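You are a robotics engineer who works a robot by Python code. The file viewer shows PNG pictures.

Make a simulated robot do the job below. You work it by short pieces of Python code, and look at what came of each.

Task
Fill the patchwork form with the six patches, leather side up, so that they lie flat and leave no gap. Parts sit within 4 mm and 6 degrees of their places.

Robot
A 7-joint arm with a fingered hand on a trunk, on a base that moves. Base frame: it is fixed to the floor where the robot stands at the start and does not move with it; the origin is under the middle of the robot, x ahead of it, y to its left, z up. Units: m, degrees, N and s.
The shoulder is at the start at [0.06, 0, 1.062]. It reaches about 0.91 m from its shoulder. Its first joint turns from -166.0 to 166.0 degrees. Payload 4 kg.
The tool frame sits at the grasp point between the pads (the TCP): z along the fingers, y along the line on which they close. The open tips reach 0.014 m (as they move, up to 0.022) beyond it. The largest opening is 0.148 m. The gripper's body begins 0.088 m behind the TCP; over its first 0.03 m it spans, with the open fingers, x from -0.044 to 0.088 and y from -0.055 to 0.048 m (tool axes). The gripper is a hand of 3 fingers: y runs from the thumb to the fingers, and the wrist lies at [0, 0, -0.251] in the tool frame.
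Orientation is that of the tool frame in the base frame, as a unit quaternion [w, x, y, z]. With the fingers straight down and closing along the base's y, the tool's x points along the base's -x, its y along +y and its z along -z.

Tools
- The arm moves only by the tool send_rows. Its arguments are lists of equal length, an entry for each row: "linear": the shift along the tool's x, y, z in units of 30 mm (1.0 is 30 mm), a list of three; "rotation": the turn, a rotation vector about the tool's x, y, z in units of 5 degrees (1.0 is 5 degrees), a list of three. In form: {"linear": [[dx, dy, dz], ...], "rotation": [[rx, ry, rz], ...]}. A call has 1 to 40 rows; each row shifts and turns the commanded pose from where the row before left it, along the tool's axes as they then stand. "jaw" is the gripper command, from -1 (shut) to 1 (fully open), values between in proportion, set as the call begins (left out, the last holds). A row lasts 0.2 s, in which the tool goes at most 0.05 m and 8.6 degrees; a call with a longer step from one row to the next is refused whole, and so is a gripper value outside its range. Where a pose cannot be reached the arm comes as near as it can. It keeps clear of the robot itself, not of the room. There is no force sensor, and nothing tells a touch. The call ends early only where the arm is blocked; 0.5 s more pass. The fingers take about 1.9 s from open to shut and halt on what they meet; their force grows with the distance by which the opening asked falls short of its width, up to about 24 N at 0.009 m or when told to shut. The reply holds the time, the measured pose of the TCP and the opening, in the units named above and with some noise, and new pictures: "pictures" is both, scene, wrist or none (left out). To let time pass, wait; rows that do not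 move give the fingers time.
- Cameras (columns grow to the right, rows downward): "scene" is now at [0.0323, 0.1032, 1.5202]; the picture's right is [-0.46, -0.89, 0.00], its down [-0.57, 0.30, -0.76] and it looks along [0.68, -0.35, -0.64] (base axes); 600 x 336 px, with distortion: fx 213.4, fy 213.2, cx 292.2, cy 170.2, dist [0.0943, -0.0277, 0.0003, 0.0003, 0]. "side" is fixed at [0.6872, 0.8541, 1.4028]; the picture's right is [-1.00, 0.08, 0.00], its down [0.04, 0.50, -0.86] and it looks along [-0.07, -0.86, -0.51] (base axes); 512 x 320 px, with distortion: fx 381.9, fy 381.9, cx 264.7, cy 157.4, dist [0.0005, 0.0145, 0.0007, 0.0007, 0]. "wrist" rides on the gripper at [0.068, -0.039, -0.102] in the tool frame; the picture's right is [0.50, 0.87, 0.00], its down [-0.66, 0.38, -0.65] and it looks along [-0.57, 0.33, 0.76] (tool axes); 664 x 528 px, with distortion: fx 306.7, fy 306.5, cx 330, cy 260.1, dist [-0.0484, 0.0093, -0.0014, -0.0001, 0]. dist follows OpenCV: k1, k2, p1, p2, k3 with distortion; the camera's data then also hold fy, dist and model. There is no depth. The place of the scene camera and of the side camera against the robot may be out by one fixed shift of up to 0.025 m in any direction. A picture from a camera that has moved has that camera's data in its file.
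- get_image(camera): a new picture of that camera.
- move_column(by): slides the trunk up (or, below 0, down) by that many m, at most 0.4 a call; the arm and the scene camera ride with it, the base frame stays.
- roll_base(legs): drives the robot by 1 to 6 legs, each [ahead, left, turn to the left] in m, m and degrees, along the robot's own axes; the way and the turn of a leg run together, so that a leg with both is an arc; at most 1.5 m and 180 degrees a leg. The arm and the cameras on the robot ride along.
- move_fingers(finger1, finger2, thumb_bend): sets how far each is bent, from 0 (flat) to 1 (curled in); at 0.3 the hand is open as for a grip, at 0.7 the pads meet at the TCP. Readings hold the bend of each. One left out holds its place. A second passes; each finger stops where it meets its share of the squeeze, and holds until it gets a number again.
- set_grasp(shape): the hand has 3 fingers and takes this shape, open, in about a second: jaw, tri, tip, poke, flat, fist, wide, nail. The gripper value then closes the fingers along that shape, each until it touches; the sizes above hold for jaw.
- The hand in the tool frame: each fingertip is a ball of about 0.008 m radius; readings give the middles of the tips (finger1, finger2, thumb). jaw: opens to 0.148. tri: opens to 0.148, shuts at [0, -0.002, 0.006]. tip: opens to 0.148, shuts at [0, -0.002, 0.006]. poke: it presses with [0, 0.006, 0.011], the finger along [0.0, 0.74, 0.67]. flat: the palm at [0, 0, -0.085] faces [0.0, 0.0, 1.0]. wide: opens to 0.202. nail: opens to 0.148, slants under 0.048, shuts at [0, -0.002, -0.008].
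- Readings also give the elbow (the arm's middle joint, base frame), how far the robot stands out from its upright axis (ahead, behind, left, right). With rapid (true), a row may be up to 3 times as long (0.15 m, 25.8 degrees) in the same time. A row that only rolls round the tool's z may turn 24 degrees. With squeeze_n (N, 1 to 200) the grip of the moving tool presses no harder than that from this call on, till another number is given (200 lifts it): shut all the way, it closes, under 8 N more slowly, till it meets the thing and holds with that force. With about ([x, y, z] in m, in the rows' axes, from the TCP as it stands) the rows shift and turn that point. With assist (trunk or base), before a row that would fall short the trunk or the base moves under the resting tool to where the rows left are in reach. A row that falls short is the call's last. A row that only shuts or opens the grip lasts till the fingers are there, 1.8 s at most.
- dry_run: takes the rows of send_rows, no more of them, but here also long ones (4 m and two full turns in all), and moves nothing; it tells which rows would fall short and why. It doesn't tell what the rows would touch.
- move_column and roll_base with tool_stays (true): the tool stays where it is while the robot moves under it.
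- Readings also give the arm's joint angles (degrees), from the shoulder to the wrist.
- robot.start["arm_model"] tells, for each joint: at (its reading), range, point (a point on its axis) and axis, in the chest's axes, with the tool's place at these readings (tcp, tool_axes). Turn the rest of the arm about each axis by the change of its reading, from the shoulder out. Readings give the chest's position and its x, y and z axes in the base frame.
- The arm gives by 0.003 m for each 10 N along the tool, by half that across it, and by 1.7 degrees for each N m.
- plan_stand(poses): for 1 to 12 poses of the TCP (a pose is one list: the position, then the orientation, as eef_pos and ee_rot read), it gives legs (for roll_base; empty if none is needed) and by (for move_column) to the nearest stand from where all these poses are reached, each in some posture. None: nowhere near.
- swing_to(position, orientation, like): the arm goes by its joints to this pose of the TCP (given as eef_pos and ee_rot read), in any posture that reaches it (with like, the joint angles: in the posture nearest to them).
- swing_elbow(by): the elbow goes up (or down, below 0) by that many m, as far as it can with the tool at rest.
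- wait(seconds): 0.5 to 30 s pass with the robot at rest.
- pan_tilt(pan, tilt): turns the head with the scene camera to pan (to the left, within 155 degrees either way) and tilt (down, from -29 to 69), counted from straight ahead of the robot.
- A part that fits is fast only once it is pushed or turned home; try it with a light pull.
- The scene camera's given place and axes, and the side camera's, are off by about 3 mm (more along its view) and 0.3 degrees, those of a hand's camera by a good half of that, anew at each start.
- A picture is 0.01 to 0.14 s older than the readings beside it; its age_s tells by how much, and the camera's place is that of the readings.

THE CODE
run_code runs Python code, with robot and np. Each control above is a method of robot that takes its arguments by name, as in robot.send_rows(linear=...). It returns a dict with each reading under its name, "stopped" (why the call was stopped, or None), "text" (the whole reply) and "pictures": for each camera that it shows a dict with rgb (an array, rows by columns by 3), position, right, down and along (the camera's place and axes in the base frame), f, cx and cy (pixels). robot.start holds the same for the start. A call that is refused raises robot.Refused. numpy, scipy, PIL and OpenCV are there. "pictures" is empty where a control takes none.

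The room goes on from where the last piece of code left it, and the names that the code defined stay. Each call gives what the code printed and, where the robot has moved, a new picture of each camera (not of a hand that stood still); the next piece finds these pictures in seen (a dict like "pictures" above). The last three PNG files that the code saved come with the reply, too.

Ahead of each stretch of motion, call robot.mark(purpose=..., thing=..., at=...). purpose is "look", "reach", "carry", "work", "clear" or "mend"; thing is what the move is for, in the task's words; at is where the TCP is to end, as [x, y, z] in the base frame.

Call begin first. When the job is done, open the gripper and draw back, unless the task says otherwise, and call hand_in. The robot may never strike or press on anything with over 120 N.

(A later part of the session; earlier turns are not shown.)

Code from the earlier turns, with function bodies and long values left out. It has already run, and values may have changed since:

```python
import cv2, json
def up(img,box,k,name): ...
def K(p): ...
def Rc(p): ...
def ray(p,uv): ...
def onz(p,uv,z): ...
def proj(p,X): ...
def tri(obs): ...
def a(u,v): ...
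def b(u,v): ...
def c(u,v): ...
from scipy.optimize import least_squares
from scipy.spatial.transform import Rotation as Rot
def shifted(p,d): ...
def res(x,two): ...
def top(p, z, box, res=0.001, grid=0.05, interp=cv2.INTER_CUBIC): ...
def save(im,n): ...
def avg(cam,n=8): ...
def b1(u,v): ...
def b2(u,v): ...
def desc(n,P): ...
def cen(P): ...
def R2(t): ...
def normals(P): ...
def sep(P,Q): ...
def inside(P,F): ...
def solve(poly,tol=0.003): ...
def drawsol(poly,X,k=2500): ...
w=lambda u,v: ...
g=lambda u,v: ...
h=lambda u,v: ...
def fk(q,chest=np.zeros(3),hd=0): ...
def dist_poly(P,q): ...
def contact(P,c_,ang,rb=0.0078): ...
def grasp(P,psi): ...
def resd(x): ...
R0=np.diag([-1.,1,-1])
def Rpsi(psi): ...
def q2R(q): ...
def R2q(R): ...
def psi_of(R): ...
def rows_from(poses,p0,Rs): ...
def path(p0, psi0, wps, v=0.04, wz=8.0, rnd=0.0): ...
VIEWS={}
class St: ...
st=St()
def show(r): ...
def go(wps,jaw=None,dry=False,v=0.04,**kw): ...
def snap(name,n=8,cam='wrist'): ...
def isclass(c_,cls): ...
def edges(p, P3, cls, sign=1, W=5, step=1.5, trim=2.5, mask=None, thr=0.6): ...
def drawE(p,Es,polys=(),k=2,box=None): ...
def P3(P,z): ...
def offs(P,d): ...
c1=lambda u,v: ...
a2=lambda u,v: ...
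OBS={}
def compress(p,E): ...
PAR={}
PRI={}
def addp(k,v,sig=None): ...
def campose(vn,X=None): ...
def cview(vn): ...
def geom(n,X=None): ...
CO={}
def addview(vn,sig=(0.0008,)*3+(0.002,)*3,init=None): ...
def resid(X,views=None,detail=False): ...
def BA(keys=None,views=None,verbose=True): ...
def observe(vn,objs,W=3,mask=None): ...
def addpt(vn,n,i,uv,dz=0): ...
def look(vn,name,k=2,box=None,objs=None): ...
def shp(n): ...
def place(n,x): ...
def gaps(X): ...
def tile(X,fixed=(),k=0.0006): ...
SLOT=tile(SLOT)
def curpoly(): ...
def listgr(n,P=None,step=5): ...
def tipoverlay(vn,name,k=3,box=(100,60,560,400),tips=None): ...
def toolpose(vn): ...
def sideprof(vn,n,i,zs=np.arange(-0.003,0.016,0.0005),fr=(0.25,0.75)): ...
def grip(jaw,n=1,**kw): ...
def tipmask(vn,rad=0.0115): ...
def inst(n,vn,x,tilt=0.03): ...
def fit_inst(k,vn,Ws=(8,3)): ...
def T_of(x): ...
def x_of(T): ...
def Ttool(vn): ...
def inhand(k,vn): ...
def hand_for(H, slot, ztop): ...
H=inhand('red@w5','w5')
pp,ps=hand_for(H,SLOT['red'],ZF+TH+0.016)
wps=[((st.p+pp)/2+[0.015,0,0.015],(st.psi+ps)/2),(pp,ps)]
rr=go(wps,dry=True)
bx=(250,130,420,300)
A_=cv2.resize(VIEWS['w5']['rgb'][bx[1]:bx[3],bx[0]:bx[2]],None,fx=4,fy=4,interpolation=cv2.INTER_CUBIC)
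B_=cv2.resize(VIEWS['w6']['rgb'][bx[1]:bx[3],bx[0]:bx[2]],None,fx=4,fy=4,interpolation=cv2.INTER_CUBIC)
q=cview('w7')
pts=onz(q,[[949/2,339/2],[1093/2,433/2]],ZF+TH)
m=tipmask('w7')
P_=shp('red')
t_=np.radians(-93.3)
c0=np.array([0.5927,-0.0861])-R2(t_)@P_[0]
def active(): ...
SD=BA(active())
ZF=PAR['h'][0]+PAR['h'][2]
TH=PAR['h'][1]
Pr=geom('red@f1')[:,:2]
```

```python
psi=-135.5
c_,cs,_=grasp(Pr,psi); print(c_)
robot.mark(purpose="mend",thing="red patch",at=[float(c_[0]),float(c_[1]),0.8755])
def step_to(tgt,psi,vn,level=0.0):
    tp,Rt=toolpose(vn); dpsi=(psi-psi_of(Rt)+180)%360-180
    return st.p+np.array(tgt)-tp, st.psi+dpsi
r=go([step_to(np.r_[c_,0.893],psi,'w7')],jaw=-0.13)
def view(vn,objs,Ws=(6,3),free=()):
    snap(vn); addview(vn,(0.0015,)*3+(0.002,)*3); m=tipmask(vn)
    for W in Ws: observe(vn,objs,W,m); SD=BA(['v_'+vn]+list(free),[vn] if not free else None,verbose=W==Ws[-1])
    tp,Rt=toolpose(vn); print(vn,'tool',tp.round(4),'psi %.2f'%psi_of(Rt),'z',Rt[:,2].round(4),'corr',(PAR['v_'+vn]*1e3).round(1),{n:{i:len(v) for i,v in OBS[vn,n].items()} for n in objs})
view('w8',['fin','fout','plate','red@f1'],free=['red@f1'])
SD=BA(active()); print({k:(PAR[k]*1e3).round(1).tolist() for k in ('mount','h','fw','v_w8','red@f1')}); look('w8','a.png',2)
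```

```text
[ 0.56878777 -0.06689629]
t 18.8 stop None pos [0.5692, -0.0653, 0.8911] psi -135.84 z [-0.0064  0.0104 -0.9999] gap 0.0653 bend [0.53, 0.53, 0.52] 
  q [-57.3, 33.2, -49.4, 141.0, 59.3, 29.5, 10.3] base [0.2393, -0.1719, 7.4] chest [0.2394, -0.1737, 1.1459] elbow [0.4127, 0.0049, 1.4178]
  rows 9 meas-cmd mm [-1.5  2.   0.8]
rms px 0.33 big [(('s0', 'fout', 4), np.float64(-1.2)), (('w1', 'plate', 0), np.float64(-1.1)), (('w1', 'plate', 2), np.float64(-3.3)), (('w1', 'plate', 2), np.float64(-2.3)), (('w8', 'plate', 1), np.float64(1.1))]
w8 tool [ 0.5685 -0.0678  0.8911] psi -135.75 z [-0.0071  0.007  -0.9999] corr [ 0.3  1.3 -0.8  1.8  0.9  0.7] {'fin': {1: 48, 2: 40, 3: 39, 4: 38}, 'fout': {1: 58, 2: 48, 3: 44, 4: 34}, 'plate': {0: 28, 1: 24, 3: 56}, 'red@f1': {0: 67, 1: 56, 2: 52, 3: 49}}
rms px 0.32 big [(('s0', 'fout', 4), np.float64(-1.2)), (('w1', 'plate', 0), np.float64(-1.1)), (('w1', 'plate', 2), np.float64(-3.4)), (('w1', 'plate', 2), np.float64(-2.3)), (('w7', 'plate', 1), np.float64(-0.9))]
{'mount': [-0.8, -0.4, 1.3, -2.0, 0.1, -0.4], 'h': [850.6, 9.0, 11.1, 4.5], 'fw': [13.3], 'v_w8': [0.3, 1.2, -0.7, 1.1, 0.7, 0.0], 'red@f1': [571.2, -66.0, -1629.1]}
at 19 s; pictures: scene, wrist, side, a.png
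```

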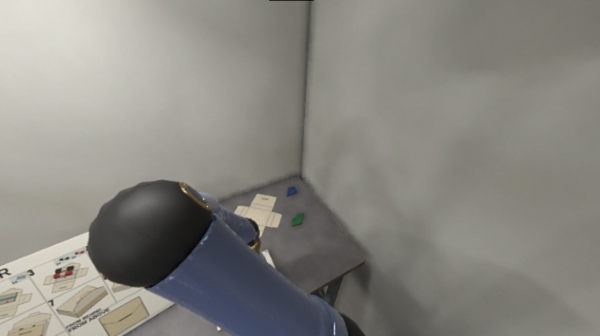

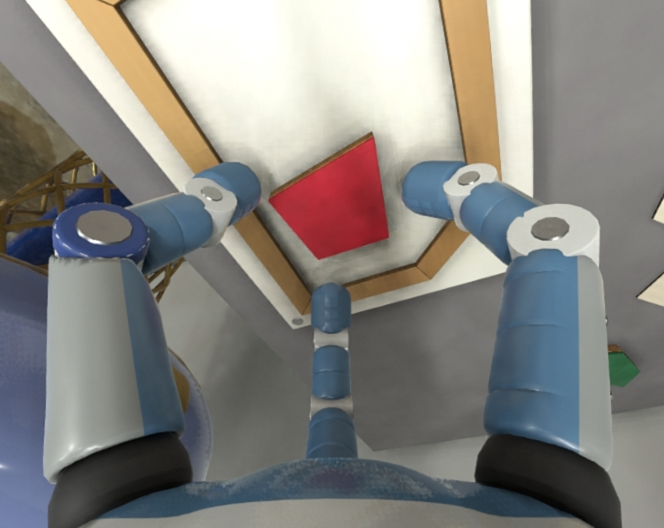

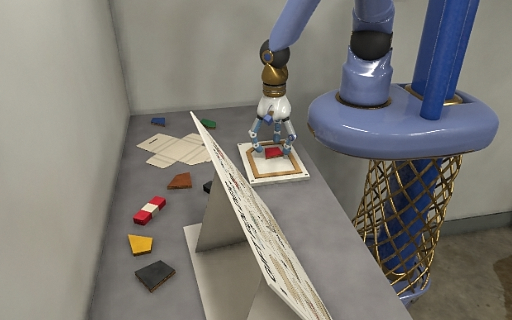

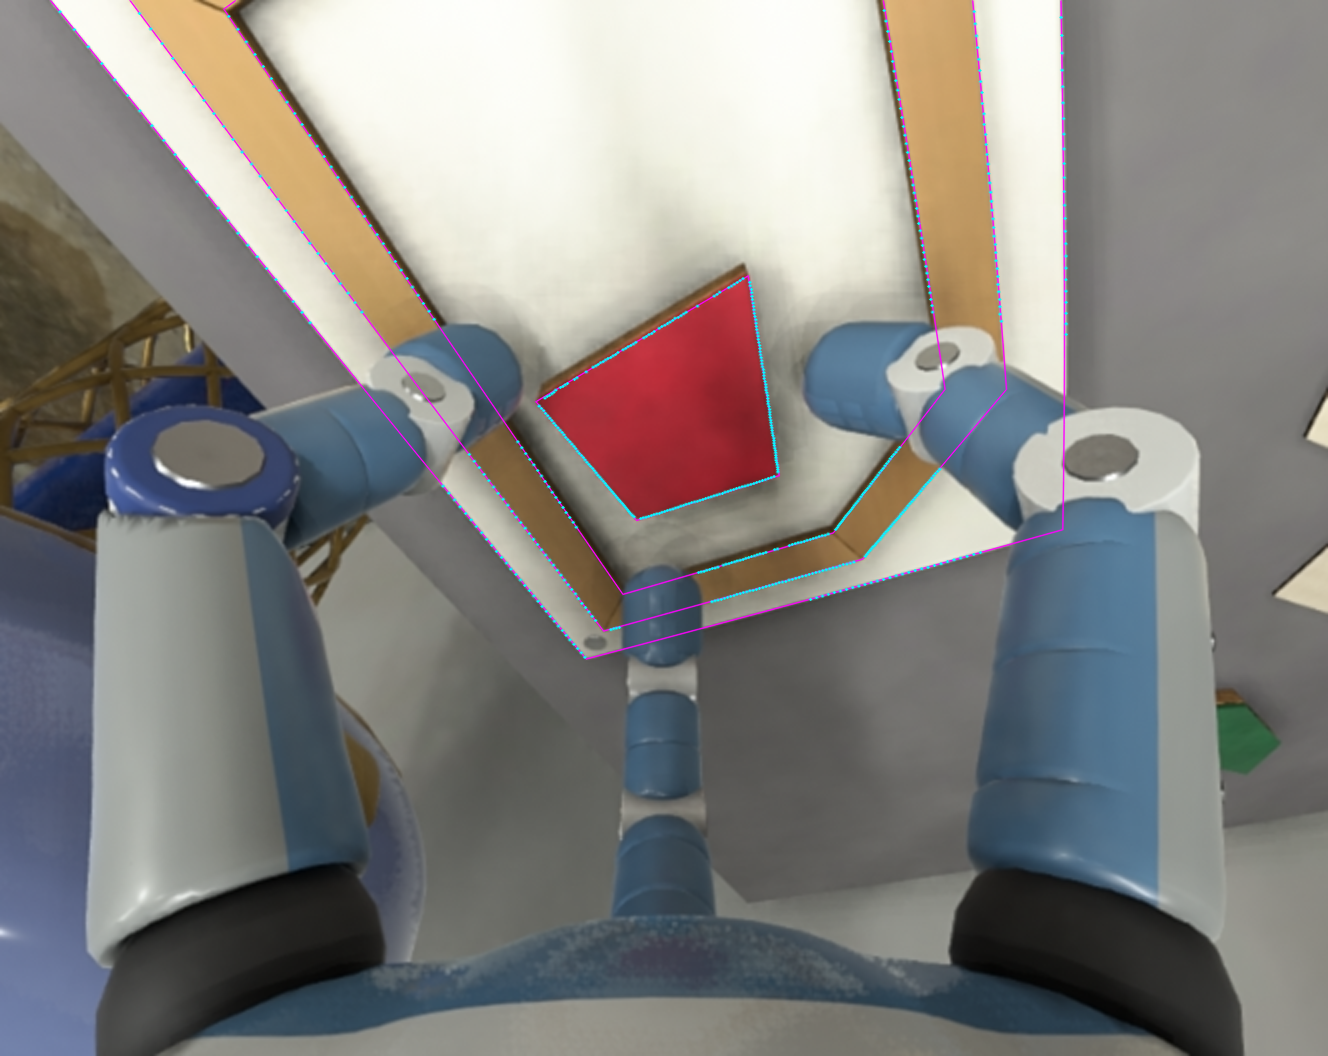

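```python
st.tilt=np.zeros(3)
def go(wps,jaw=None,dry=False,v=0.04,tilt=None,**kw):
    ps=path(st.p,st.psi,wps,v); t1=st.tilt if tilt is None else np.array(tilt)
    ps=[(p_,Rot.from_rotvec(st.tilt+(t1-st.tilt)*min(1,(i+1)/max(1,len(ps)-1))).as_matrix()@R_) for i,(p_,R_) in enumerate(ps)]
    lin,rot=rows_from(ps,st.p,st.R)
    if dry: 
        r=robot.dry_run(linear=lin,rotation=rot); print(len(lin),r['text']); return r
    if jaw is not None: kw['jaw']=float(jaw)
    r=robot.send_rows(linear=lin,rotation=rot,**kw)
    st.p,st.R=ps[-1]; st.psi=wps[-1][1]; st.tilt=t1; show(r); print('  rows',len(lin),'tips',r['fingertips'])
    if r['stopped']: print(r['text'])
    return r
def lev(vn,zdes=(0,0,-1)):
    z=toolpose(vn)[1][:,2]; return st.tilt+np.cross(z,zdes)
ZF=PAR['h'][0]+PAR['h'][2]
Pr=geom('red@f1')[:,:2]; c_,cs,_=grasp(Pr,-135.5)
r=go([step_to(np.r_[c_,ZF+0.0135],-135.5,'w8')],v=0.012,tilt=lev('w8'))
view('w9',['fin','fout','plate','red@f1'])
def tipflow(va,vb):
    A=VIEWS[va];B=VIEWS[vb]; out=[]
    for t_ in A['r']['fingertips']:
        tp,Rt=toolpose(va); t_=np.array(t_); d=np.r_[t_[:2],0]/np.linalg.norm(t_[:2])
        u=proj(cview(va),tp+Rt@(t_+d*0.012-[0,0,0.011]))[0].astype(int)
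        f=lambda p:(p['f32'][...,2]-p['f32'][...,0])/(p['f32'].sum(-1)+30)
        a_=f(A)[u[1]-24:u[1]+25,u[0]-24:u[0]+25].clip(0.02,0.12).astype(np.float32);b_=f(B)[u[1]-24:u[1]+25,u[0]-24:u[0]+25].clip(0.02,0.12).astype(np.float32)
        M=np.eye(2,3,dtype=np.float32)
        try: cv2.findTransformECC(a_,b_,M,cv2.MOTION_TRANSLATION); out.append(M[:,2].round(2).tolist())
        except Exception as e: out.append(None)
    return out
print(ZF,tipflow('w8','w9'))
def sbs(vs,name,bx=(170,130,500,350),k=2.4):
    ims=[cv2.resize(VIEWS[v]['rgb'][bx[1]:bx[3],bx[0]:bx[2]],None,fx=k,fy=k,interpolation=cv2.INTER_CUBIC) for v in vs]; save(np.hstack(ims),name)
sbs(['w8','w9'],'a.png')
```

```text
t 19.8 stop None pos [0.5695, -0.0655, 0.8772] psi -135.33 z [-3.0e-04 -4.5e-03 -1.0e+00] gap 0.0653 bend [0.53, 0.53, 0.52] 
  q [-55.0, 35.2, -45.5, 140.8, 63.1, 27.2, 7.4] base [0.2393, -0.1719, 7.4] chest [0.2393, -0.1738, 1.146] elbow [0.4195, 0.0103, 1.4085]
  rows 4 tips [[0.0347, 0.0202, 0.0067], [-0.0349, 0.0204, 0.0056], [-0.0003, -0.0396, 0.0058]]
rms px 0.15 big []
w9 tool [ 0.5683 -0.0667  0.8768] psi -135.33 z [-8.0e-04 -5.4e-03 -1.0e+00] corr [ 0.2  0.  -1.5 -1.1 -0.6 -0.2] {'fin': {1: 42, 2: 33, 3: 50, 4: 34}, 'fout': {1: 58, 2: 36, 3: 52, 4: 31}, 'plate': {0: 29, 3: 56}, 'red@f1': {0: 69, 1: 78, 2: 53, 3: 53}}
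0.86170293244717 [[-0.05999999865889549, 0.12999999523162842], [-0.3700000047683716, 0.1599999964237213], [-0.029999999329447746, -0.05000000074505806]]
at 20 s; pictures: scene, wrist, side, a.png
```

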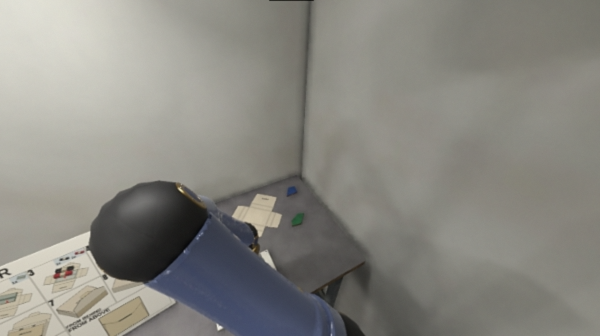

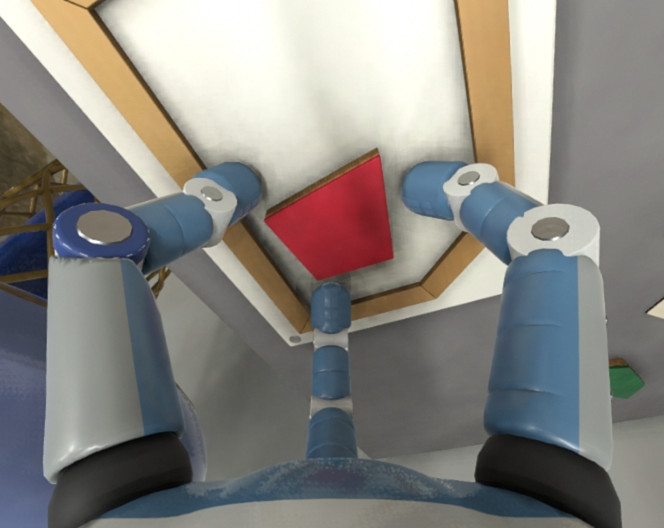

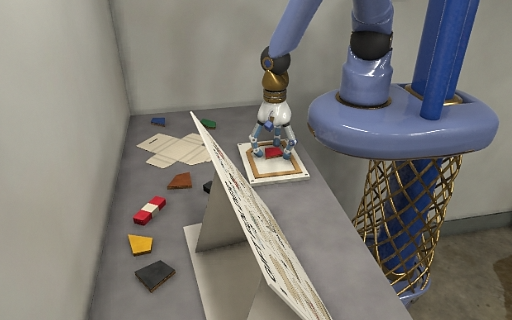

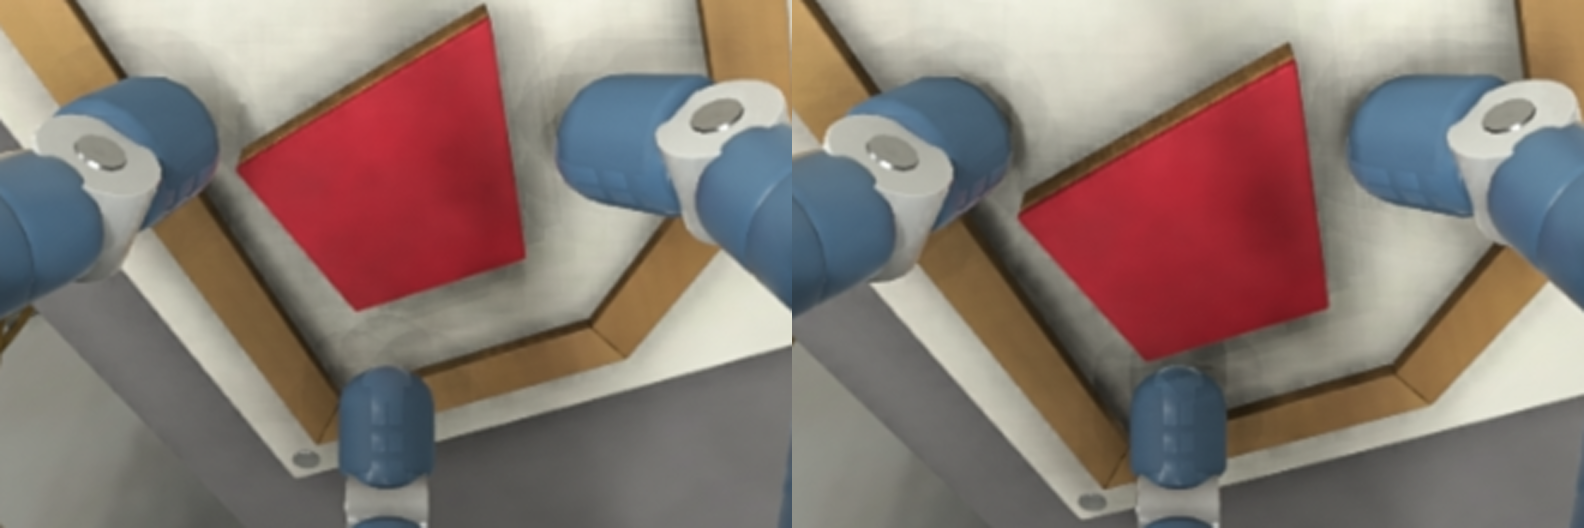

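```python
print('cmd',st.p,st.tilt)
r=go([(st.p+[0,0,-0.0015],st.psi)],v=0.01)
view('w10',['fin','fout','plate','red@f1']); print(tipflow('w9','w10'), VIEWS['w10']['position']-VIEWS['w9']['position'])
```

```text
cmd [ 0.57099084 -0.0662381   0.87434907] [-0.00638283 -0.00690915  0.        ]
t 20.9 stop None pos [0.5713, -0.0654, 0.8769] psi -135.23 z [ 0.0086 -0.0051 -1.    ] gap 0.0651 bend [0.53, 0.53, 0.52] 
  q [-54.8, 35.1, -45.2, 140.9, 63.7, 26.5, 6.9] base [0.2393, -0.1719, 7.4] chest [0.2389, -0.1738, 1.146] elbow [0.425, 0.0095, 1.4075]
  rows 3 tips [[0.0339, 0.0188, 0.006], [-0.0347, 0.019, 0.0063], [-0.0003, -0.0396, 0.0058]]
rms px 0.14 big []
w10 tool [ 0.5695 -0.067   0.8766] psi -135.30 z [ 0.0077 -0.0067 -0.9999] corr [ 0.8  0.5 -0.1  0.3  0.2 -0.2] {'fin': {1: 35, 2: 29, 3: 50, 4: 34}, 'fout': {1: 56, 2: 28, 3: 52, 4: 31}, 'plate': {0: 28, 3: 55}, 'red@f1': {0: 69, 1: 77, 2: 53, 3: 43}}
[[-3.2200000286102295, -0.5699999928474426], [-1.090000033378601, 0.49000000953674316], [-0.09000000357627869, -0.05000000074505806]] [-0.0004 -0.0006 -0.0014]
at 21 s; pictures: scene, wrist, side
```

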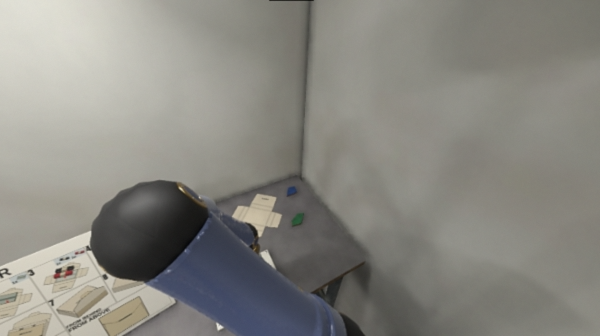

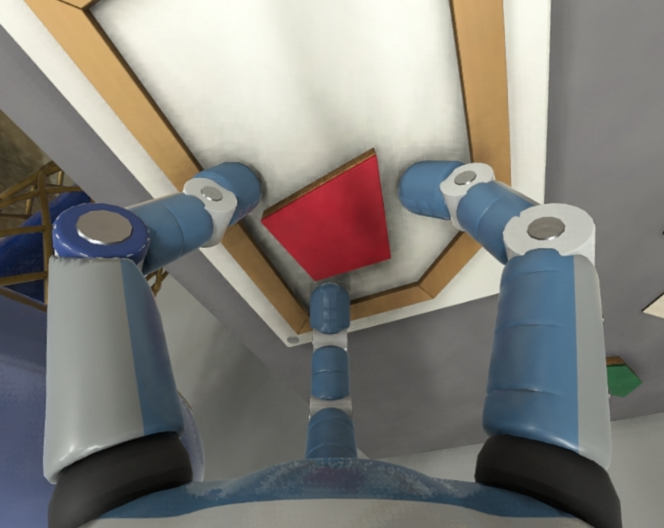

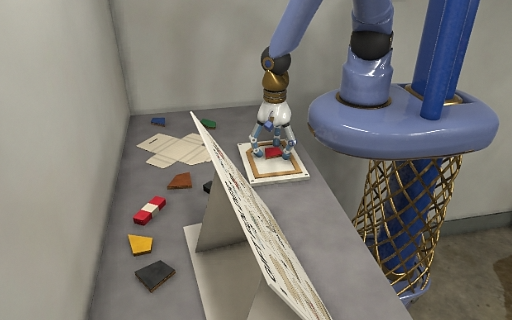

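```python
r=go([(st.p+[0,0,0.003],st.psi)],v=0.01,jaw=-1,squeeze_n=4)
r=grip(-1)
view('w11',['fin','fout','plate'])
k=inst('red','w11',np.r_[PAR['red@f1'],ZF+TH,0,0],0.005); fit_inst(k,'w11'); print(PAR[k]-PRI[k][0]); H=inhand(k,'w11')
sbs(['w5','w11'],'a.png',(240,130,440,320),4)
```

```text
t 22.0 stop None pos [0.5711, -0.066, 0.8788] psi -135.23 z [ 0.0041 -0.0048 -1.    ] gap 0.0465 bend [0.57, 0.57, 0.57] 
  q [-55.2, 35.0, -45.8, 140.8, 62.8, 27.1, 7.8] base [0.2393, -0.1719, 7.4] chest [0.2393, -0.1737, 1.1459] elbow [0.421, 0.0083, 1.411]
  rows 3 tips [[0.027, 0.0159, 0.0062], [-0.0282, 0.016, 0.005], [0.0002, -0.0311, 0.0053]]
t 22.3 stop None pos [0.5711, -0.066, 0.8787] psi -135.23 z [ 0.0041 -0.0048 -1.    ] gap 0.0483 bend [0.58, 0.57, 0.57] 
  q [-55.2, 35.0, -45.7, 140.8, 62.8, 27.1, 7.7] base [0.2393, -0.1719, 7.4] chest [0.2393, -0.1737, 1.1459] elbow [0.4193, 0.0125, 1.4107]
  tips [[0.0277, 0.0156, 0.0063], [-0.0268, 0.0164, 0.0064], [0.0001, -0.0319, 0.0062]]
rms px 0.14 big []
w11 tool [ 0.5695 -0.0662  0.878 ] psi -135.30 z [ 0.0019 -0.0064 -1.    ] corr [ 0.7 -0.4 -0.7  0.9  0.5 -0.2] {'fin': {1: 39, 2: 14, 3: 38, 4: 38}, 'fout': {1: 57, 2: 33, 3: 40, 4: 36}, 'plate': {0: 23, 3: 55}}
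red@w11 {0: 44, 1: 52, 2: 47, 3: 29} rms 0.10 sd [0.07 0.17 3.34 0.25 4.05 4.28]
[-0.00030031  0.00131726  0.00010361  0.00048161 -0.00024348  0.00091583]
  in hand: xy mm [-2.14 -0.19] yaw 41.96 top below TCP mm 6.78 tilt deg [-0.36  0.14]
at 22 s; pictures: scene, wrist, side, a.png
```

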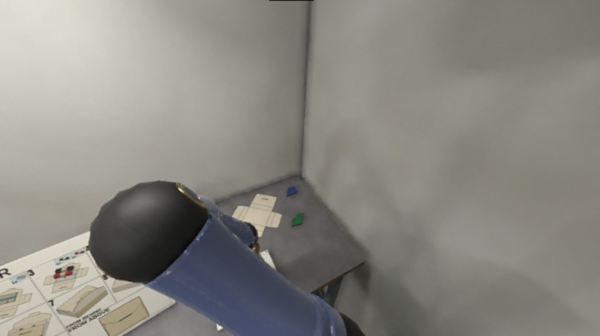

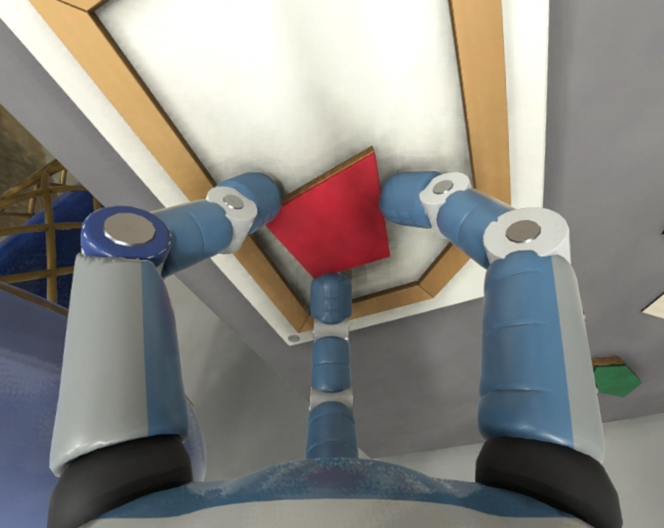

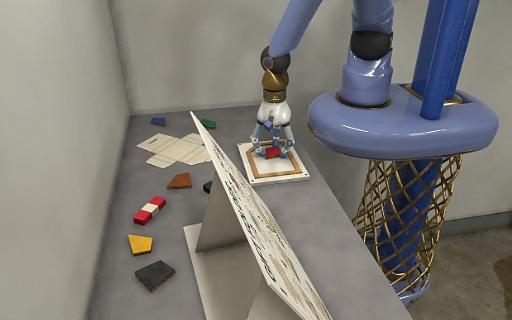

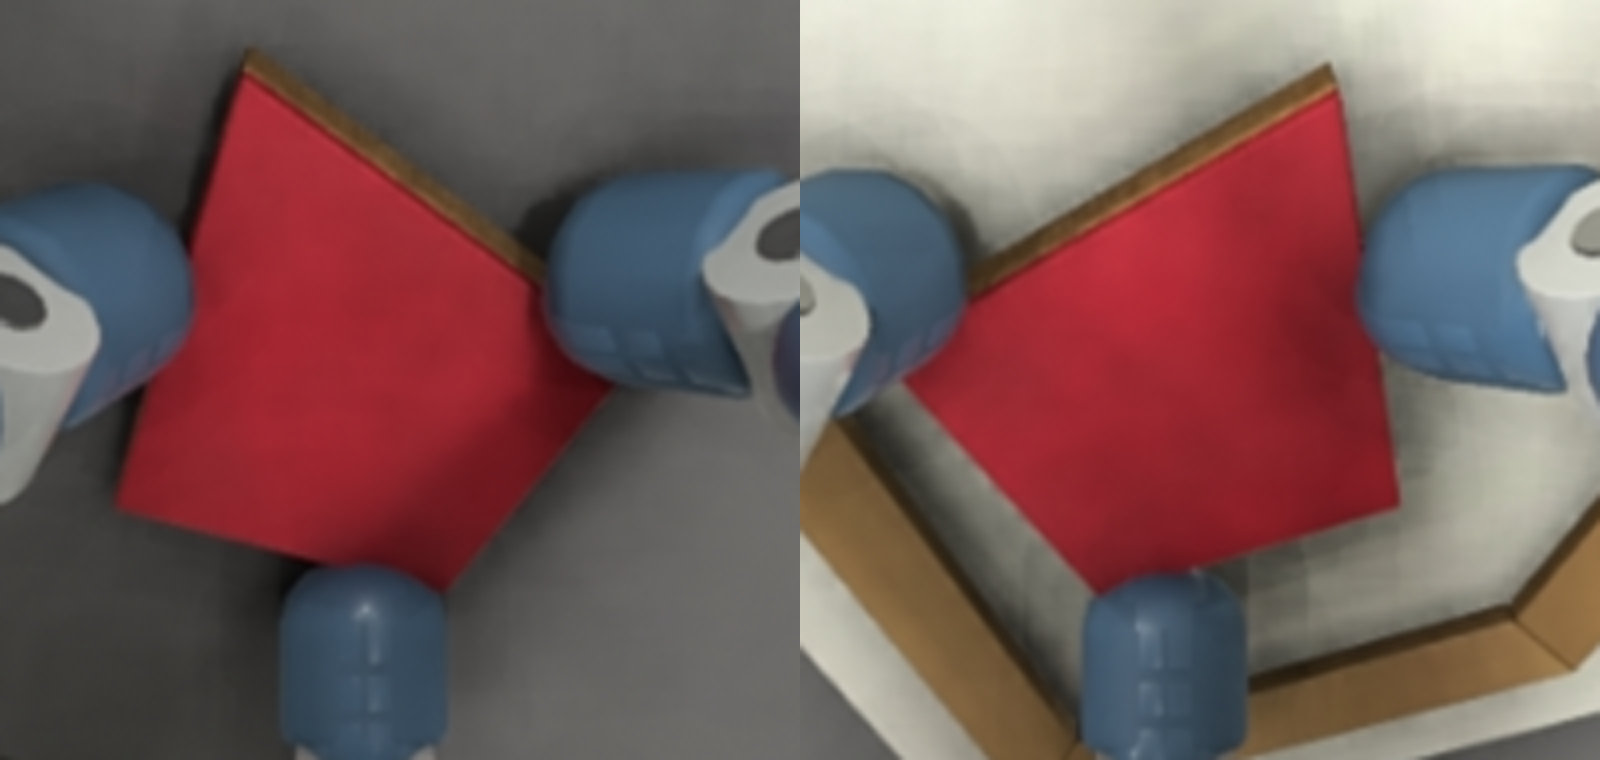

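```python
def corner_slot(n,x0,pairs,g):
    # pairs: (patch edge, function giving (point,outward normal) of the neighbouring boundary)
    Ps=shp(n)
    def f(x):
        Q=Ps@R2(x[2]).T+x[:2]; out=[]
        for (i,(pt,nn)),gg in zip(pairs,np.broadcast_to(g,len(pairs))):
            out+=[((pt-Q[i])@nn-gg)*1e3,((pt-Q[(i+1)%len(Q)])@nn-gg)*1e3]
        return out
    o=least_squares(f,x0,x_scale=[1e-3,1e-3,0.03]); print('  slot',n,o.x[:2].round(4),round(np.degrees(o.x[2]),1),'gap err',o.fun.round(2)); return o.x
def fe(j):
    F=PAR['fin'].reshape(-1,2); return F[j],normals(F)[j]
def pe(k,j):
    Q=geom(k)[:,:2]; return Q[j],-normals(Q)[j]
CO.pop(('w11','red@w11'))
SD=BA(active()); print({k:(PAR[k]*1e3).round(1).tolist() for k in ('mount','h','fw')}); desc('red',PAR['red'].reshape(-1,2))
ZF=PAR['h'][0]+PAR['h'][2]; TH=PAR['h'][1]; FH=PAR['h'][3]
print('contact height',toolpose('w9')[0][2]-ZF,toolpose('w10')[0][2]-ZF)
PAR['red@w11'][3]=ZF+TH; PRI['red@w11']=(np.r_[PAR['red@f1'],ZF+TH,0,0],np.array([0.02,0.02,0.2,0.0002,0.004,0.004])); fit_inst('red@w11','w11',(3,)); H=inhand('red@w11','w11')
SLOT['red']=corner_slot('red',SLOT['red'],[(1,fe(0)),(2,fe(1))],0.0008)
hand_for.near=-140
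pp,ps=hand_for(H,SLOT['red'],ZF+TH+0.009)
robot.mark(purpose="carry",thing="red patch",at=[float(pp[0]),float(pp[1]),float(pp[2]-0.005)])
P1,ps1=step_to(pp,ps,'w11')
r=go([(st.p+[0,0.002,0.009],st.psi,0.008),(P1,ps1,0.025)])
view('w12',['fin','fout','plate'])
k=inst('red','w12',x_of(Ttool('w12')@H),0.01); fit_inst(k,'w12'); H12=inhand(k,'w12')
print('err mm',((PAR[k][:2]-SLOT['red'][:2])*1e3).round(2),'deg',np.degrees(PAR[k][2]-SLOT['red'][2]).round(2),'bottom above floor',PAR[k][3]-TH-ZF)
sbs(['w11','w12'],'a.png',(240,130,440,320),4)
```

```text
rms px 0.30 big [(('s0', 'fout', 4), np.float64(-1.2)), (('w1', 'plate', 0), np.float64(-1.1)), (('w1', 'plate', 2), np.float64(-3.4)), (('w1', 'plate', 2), np.float64(-2.3))]
{'mount': [-0.7, -0.5, 1.3, -2.3, 0.1, -0.6], 'h': [850.6, 9.0, 11.2, 4.4], 'fw': [13.4]}
red area 2038 c [ 0.6261 -0.3579]
   v [ 0.6448 -0.3353] ang 98.8 edge 49.8 dir -178.6
   v [ 0.595  -0.3366] ang 71.9 edge 53.2 dir -70.5
   v [ 0.6128 -0.3868] ang 90.0 edge 41.1 dir 19.5
   v [ 0.6516 -0.373 ] ang 99.2 edge 38.3 dir 100.3
contact height 0.015074327616781402 0.014923670831787583
red@w11 {0: 43, 1: 52, 2: 47, 3: 30} rms 0.07 sd [0.06 0.12 3.27 0.15 3.17 3.52]
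  in hand: xy mm [-2.09 -0.07] yaw 41.98 top below TCP mm 7.09 tilt deg [-0.28  0.05]
  slot red [0.5472 0.0085] -101.9 gap err [-0.01  0.01  0.01 -0.01]
t 24.3 stop None pos [0.547, 0.0074, 0.8881] psi -143.75 z [ 0.0069 -0.0019 -1.    ] gap 0.0485 bend [0.58, 0.57, 0.57] 
  q [-73.1, 36.0, -50.3, 138.4, 60.4, 31.0, 33.4] base [0.2393, -0.1719, 7.4] chest [0.2394, -0.1738, 1.1454] elbow [0.3615, 0.0403, 1.4012]
  rows 7 tips [[0.0277, 0.0156, 0.0063], [-0.0285, 0.0148, 0.0055], [0.0001, -0.0319, 0.0062]]
rms px 0.20 big []
w12 tool [0.5459 0.0064 0.8874] psi -143.70 z [ 0.0059 -0.0048 -1.    ] corr [-0.9  0.5 -0.1 -2.5  0.4  0.6] {'fin': {0: 50, 1: 34, 2: 54, 4: 34}, 'fout': {0: 64, 1: 30, 2: 61, 4: 46}, 'plate': {0: 38, 1: 58, 2: 51, 3: 34}}
red@w12 {0: 46, 1: 57, 2: 44, 3: 33} rms 0.05 sd [0.08 0.21 3.37 0.32 5.59 7.4 ]
  in hand: xy mm [-1.84 -0.26] yaw 42.04 top below TCP mm 7.22 tilt deg [-0.29  0.19]
err mm [ 0.05 -0.92] deg 0.28 bottom above floor 0.009349699711110215
at 24 s; pictures: scene, wrist, side, a.png
```

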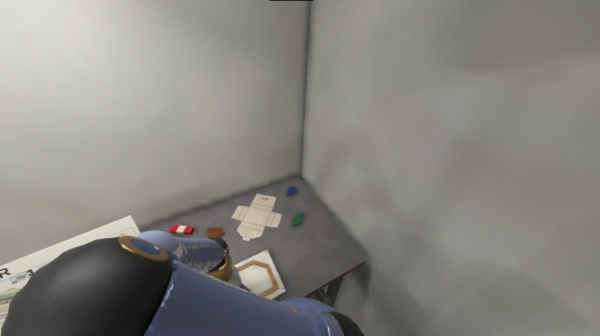

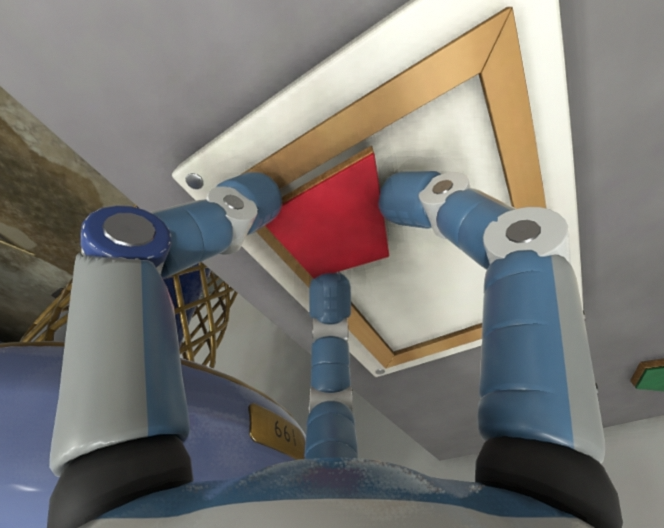

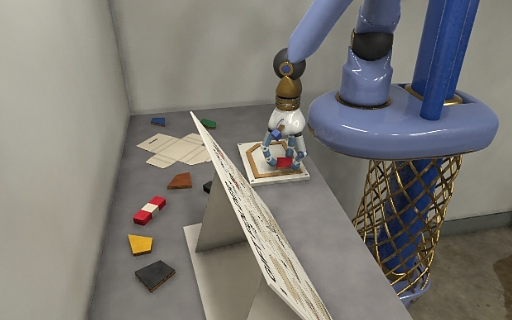

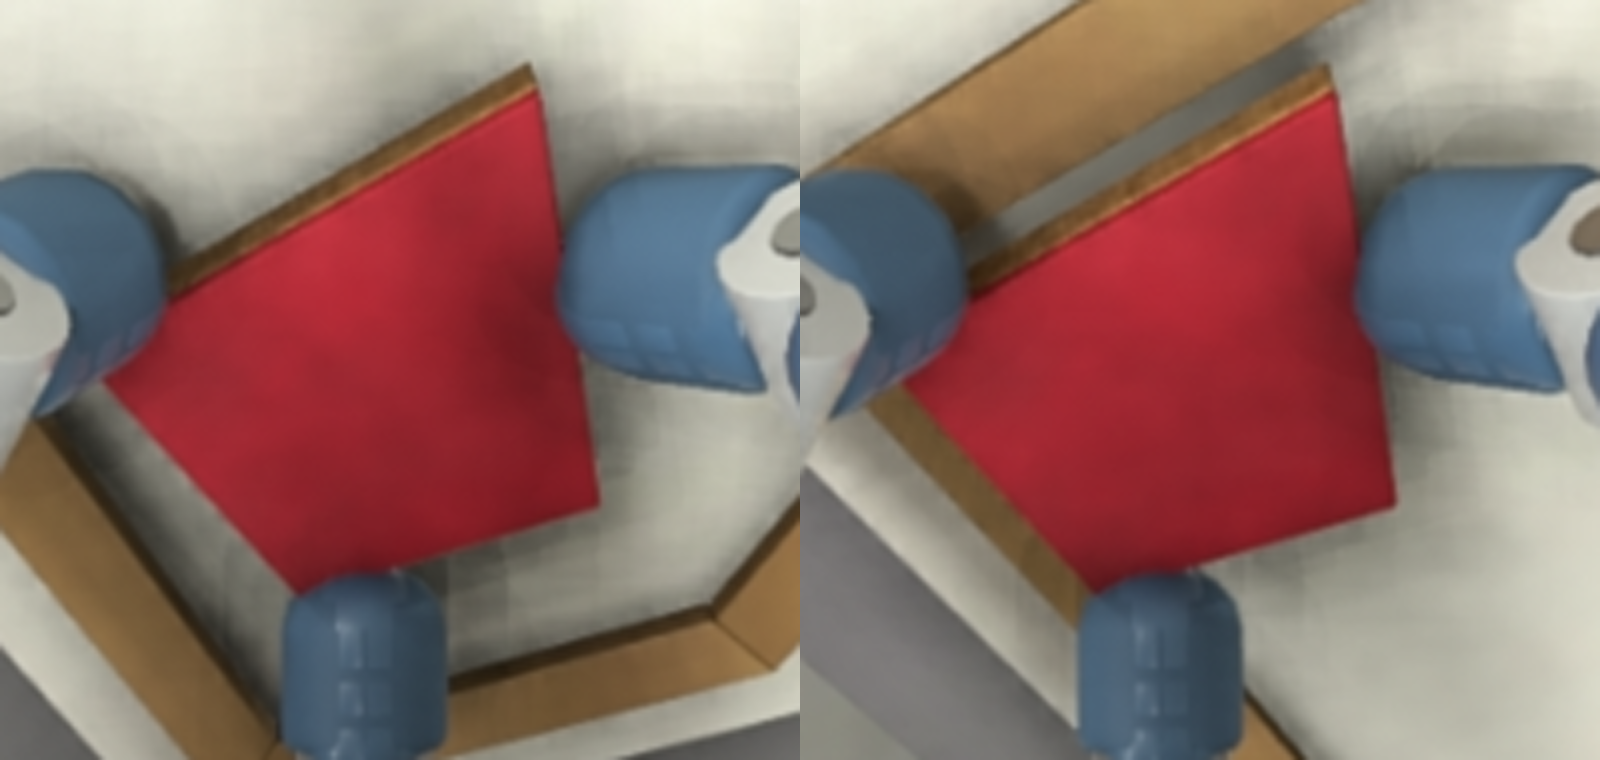

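```python
def correct(n,vn,zb):
    # command that brings the held patch to its slot with its underside zb above the floor
    x=PAR[n+'@'+vn]; tp,Rt=toolpose(vn); dy=(SLOT[n][2]-x[2]+np.pi)%(2*np.pi)-np.pi
    txy=SLOT[n][:2]-R2(dy)@(x[:2]-tp[:2])
    return st.p+np.r_[txy-tp[:2],ZF+TH+zb-x[3]],st.psi+np.degrees(dy)
def held(n,vn,H,objs,tilt=0.01):
    view(vn,objs); k=inst(n,vn,x_of(Ttool(vn)@H),tilt); fit_inst(k,vn); H2=inhand(k,vn); x=PAR[k]
    print('ERR mm',((x[:2]-SLOT[n][:2])*1e3).round(2),'deg',((np.degrees(x[2]-SLOT[n][2])+180)%360-180).round(2),'bottom above floor mm %.1f'%((x[3]-TH-ZF)*1e3),'tips above floor %.1f'%((toolpose(vn)[0][2]-0.015-ZF)*1e3),'tilt',np.degrees(x[4:]).round(2))
    Q=geom(k)[:,:2]; print('  gaps to frame',(inside(Q,PAR['fin'].reshape(-1,2))*1e3).round(1),{m:round(sep(Q,geom(m)[:,:2])*1e3,1) for m in PLACED.values()})
    CO[vn,k]=[]
    return H2
PLACED={}
CO['w12','red@w12']=[];CO['w11','red@w11']=[]
r=go([correct('red','w12',0.0035)],v=0.01)
H=held('red','w13',H12,['fin','fout','plate'])
```

```text
t 25.3 stop None pos [0.5463, 0.0087, 0.8824] psi -144.25 z [ 0.0075 -0.0039 -1.    ] gap 0.0484 bend [0.58, 0.57, 0.57] 
  q [-72.2, 36.8, -48.8, 138.2, 61.9, 30.3, 32.9] base [0.2393, -0.172, 7.4] chest [0.2393, -0.1738, 1.1455] elbow [0.3668, 0.0452, 1.4031]
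  rows 3 tips [[0.0256, 0.015, 0.0066], [-0.0275, 0.0156, 0.0064], [0.0008, -0.031, 0.0051]]
rms px 0.20 big []
w13 tool [0.5452 0.0081 0.8816] psi -144.18 z [ 0.0046 -0.0049 -1.    ] corr [ 0.6  0.6 -1.2 -0.7 -0.1 -0.4] {'fin': {0: 46, 1: 35, 2: 48, 4: 36}, 'fout': {0: 61, 1: 34, 2: 56, 4: 48}, 'plate': {0: 34, 1: 71, 2: 43, 3: 32}}
red@w13 {0: 38, 1: 56, 2: 45, 3: 30} rms 0.09 sd [0.08 0.22 3.32 0.33 5.63 7.46]
  in hand: xy mm [-1.73 -0.02] yaw 42.20 top below TCP mm 7.11 tilt deg [-1.09  0.39]
ERR mm [-0.55  0.53] deg -0.04 bottom above floor mm 3.7 tips above floor 4.8 tilt [0.83 0.06]
  gaps to frame [  0.2   0.3 103.3  91.7  44.5] {}
at 25 s; pictures: scene, wrist, side
```

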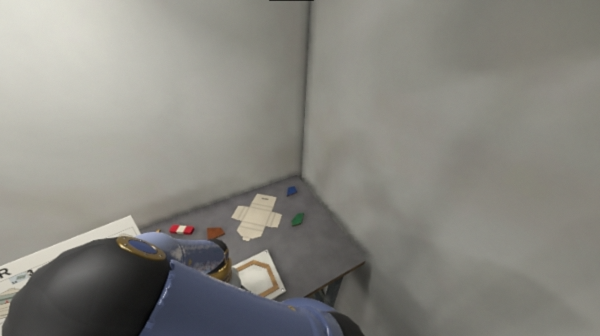

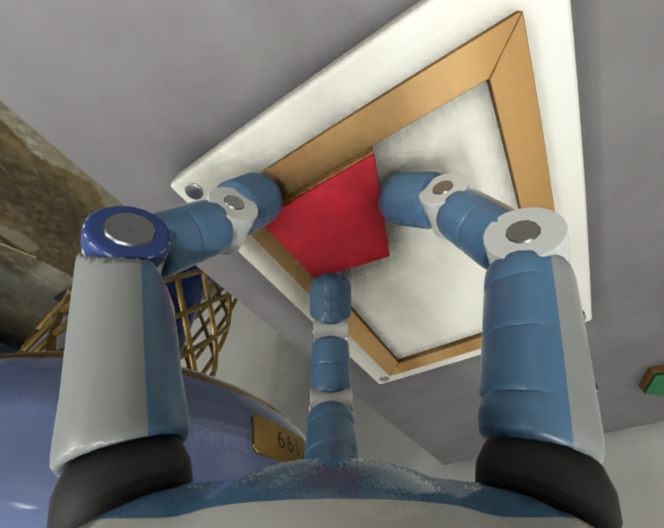

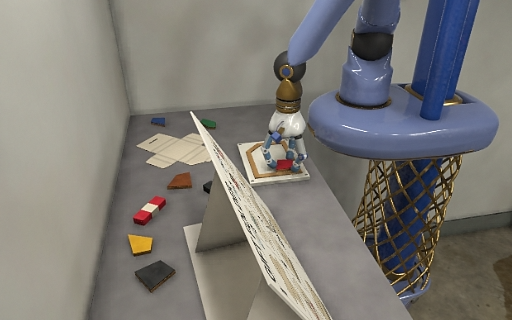

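```python
def zoom(vn,name,box,k,polys):
    save(drawE(cview(vn),[],polys,k,box),name)
Q=geom('red@w13'); n_=T_of(PAR['red@w13'])[:3,2]
sbs(['w12','w13'],'a.png',(290,125,400,205),7)
zoom('w13','b.png',(250,120,410,300),6,[(Q,(0,255,255)),(Q-n_*TH,(0,255,0)),(geom('fin'),(255,0,255))])
```

```text
at 25 s; pictures: a.png, b.png
```

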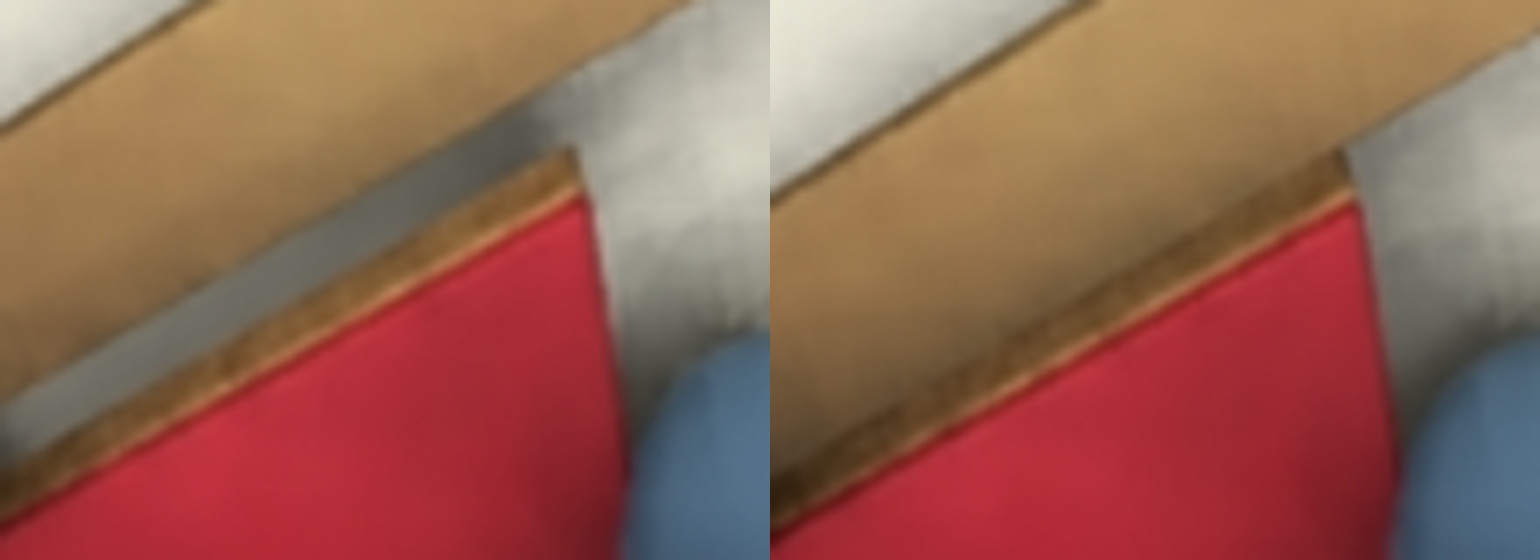

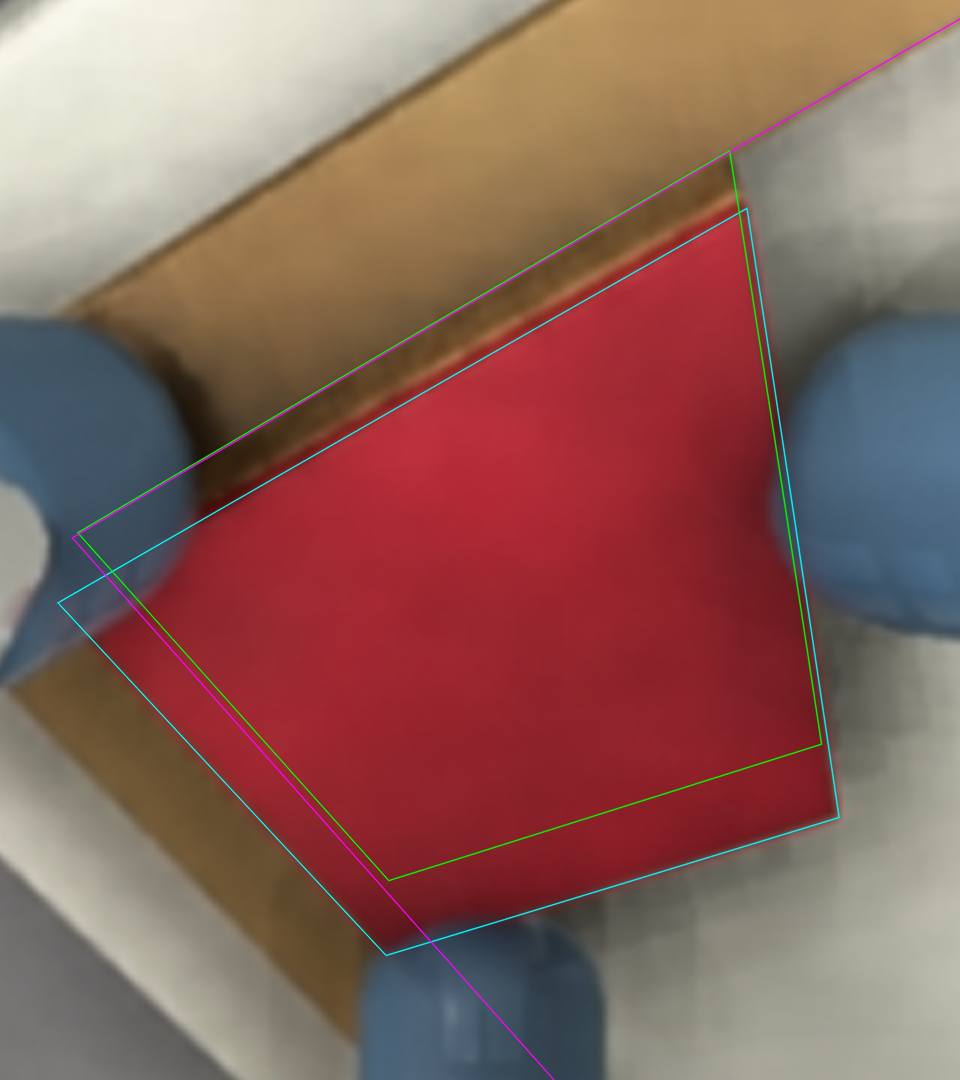

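```python
r=go([(st.p+[0.0007,-0.0010,0],st.psi)],v=0.01)
H=held('red','w14',H,['fin','fout','plate'])
Q=geom('red@w14')[:,:2]; g_=inside(Q,PAR['fin'].reshape(-1,2))
if g_.min()>0.0006:
    robot.mark(purpose="clear",thing="red patch",at=[float(st.p[0]),float(st.p[1]),0.92])
    r=grip(-0.2)
    view('w15',['fin','fout','plate']); k=inst('red','w15',np.r_[SLOT['red'],ZF+TH,0,0],0.05); fit_inst(k,'w15'); x=PAR[k]
    print('landed',((x[:2]-PAR['red@w14'][:2])*1e3).round(2),np.degrees(x[2]-SLOT['red'][2]),(x[3]-ZF-TH)*1e3,np.degrees(x[4:]))
    look('w15','a.png',4,(200,100,460,340))
```

```text
t 26.2 stop None pos [0.5471, 0.0081, 0.8821] psi -144.25 z [ 0.0075 -0.0039 -1.    ] gap 0.0484 bend [0.58, 0.57, 0.57] 
  q [-71.8, 36.8, -48.7, 138.3, 62.0, 30.3, 32.6] base [0.2393, -0.1719, 7.4] chest [0.2394, -0.1737, 1.1454] elbow [0.3695, 0.046, 1.4003]
  rows 3 tips [[0.0256, 0.015, 0.0066], [-0.0284, 0.0147, 0.0062], [0.0008, -0.031, 0.0051]]
rms px 0.21 big []
w14 tool [0.546  0.0068 0.8816] psi -144.18 z [ 0.0045 -0.0042 -1.    ] corr [ 0.   0.6 -1.7 -0.8  0.1 -0.2] {'fin': {0: 50, 1: 35, 2: 49, 4: 36}, 'fout': {0: 60, 1: 39, 2: 57, 4: 48}, 'plate': {0: 34, 1: 71, 2: 44, 3: 33}}
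red@w14 {0: 36, 1: 56, 2: 43, 3: 32} rms 0.07 sd [0.08 0.22 3.35 0.33 5.53 7.49]
  in hand: xy mm [-1.78 -0.2 ] yaw 41.92 top below TCP mm 7.17 tilt deg [-0.86  0.52]
ERR mm [ 0.11 -0.52] deg -0.32 bottom above floor mm 3.6 tips above floor 4.8 tilt [ 0.76 -0.18]
  gaps to frame [  1.2   0.7 102.1  90.6  43.8] {}
t 27.4 stop None pos [0.547, 0.0081, 0.8821] psi -144.25 z [ 0.0075 -0.0039 -1.    ] gap 0.0591 bend [0.54, 0.54, 0.54] 
  q [-71.9, 36.8, -48.8, 138.3, 62.0, 30.3, 32.6] base [0.2393, -0.1719, 7.4] chest [0.2393, -0.1737, 1.1454] elbow [0.3695, 0.046, 1.4003]
  tips [[0.0318, 0.0181, 0.0066], [-0.0316, 0.018, 0.0059], [0.0004, -0.0371, 0.0062]]
rms px 0.19 big []
w15 tool [0.5459 0.0068 0.8815] psi -144.16 z [ 0.0056 -0.0049 -1.    ] corr [-0.   0.6 -1.8 -1.2 -0.7  0.1] {'fin': {0: 60, 1: 34, 2: 57, 4: 28}, 'fout': {0: 63, 1: 42, 2: 64, 4: 40}, 'plate': {0: 38, 1: 35, 2: 36, 3: 34}}
red@w15 {0: 68, 1: 71, 2: 52, 3: 51} rms 0.03 sd [ 0.08  0.22  3.77  0.38  6.33 10.27]
landed [0.09 0.13] 0.09156225493853122 0.08802629409677444 [0.09200947 0.38642332]
at 27 s; pictures: scene, wrist, side, a.png
```

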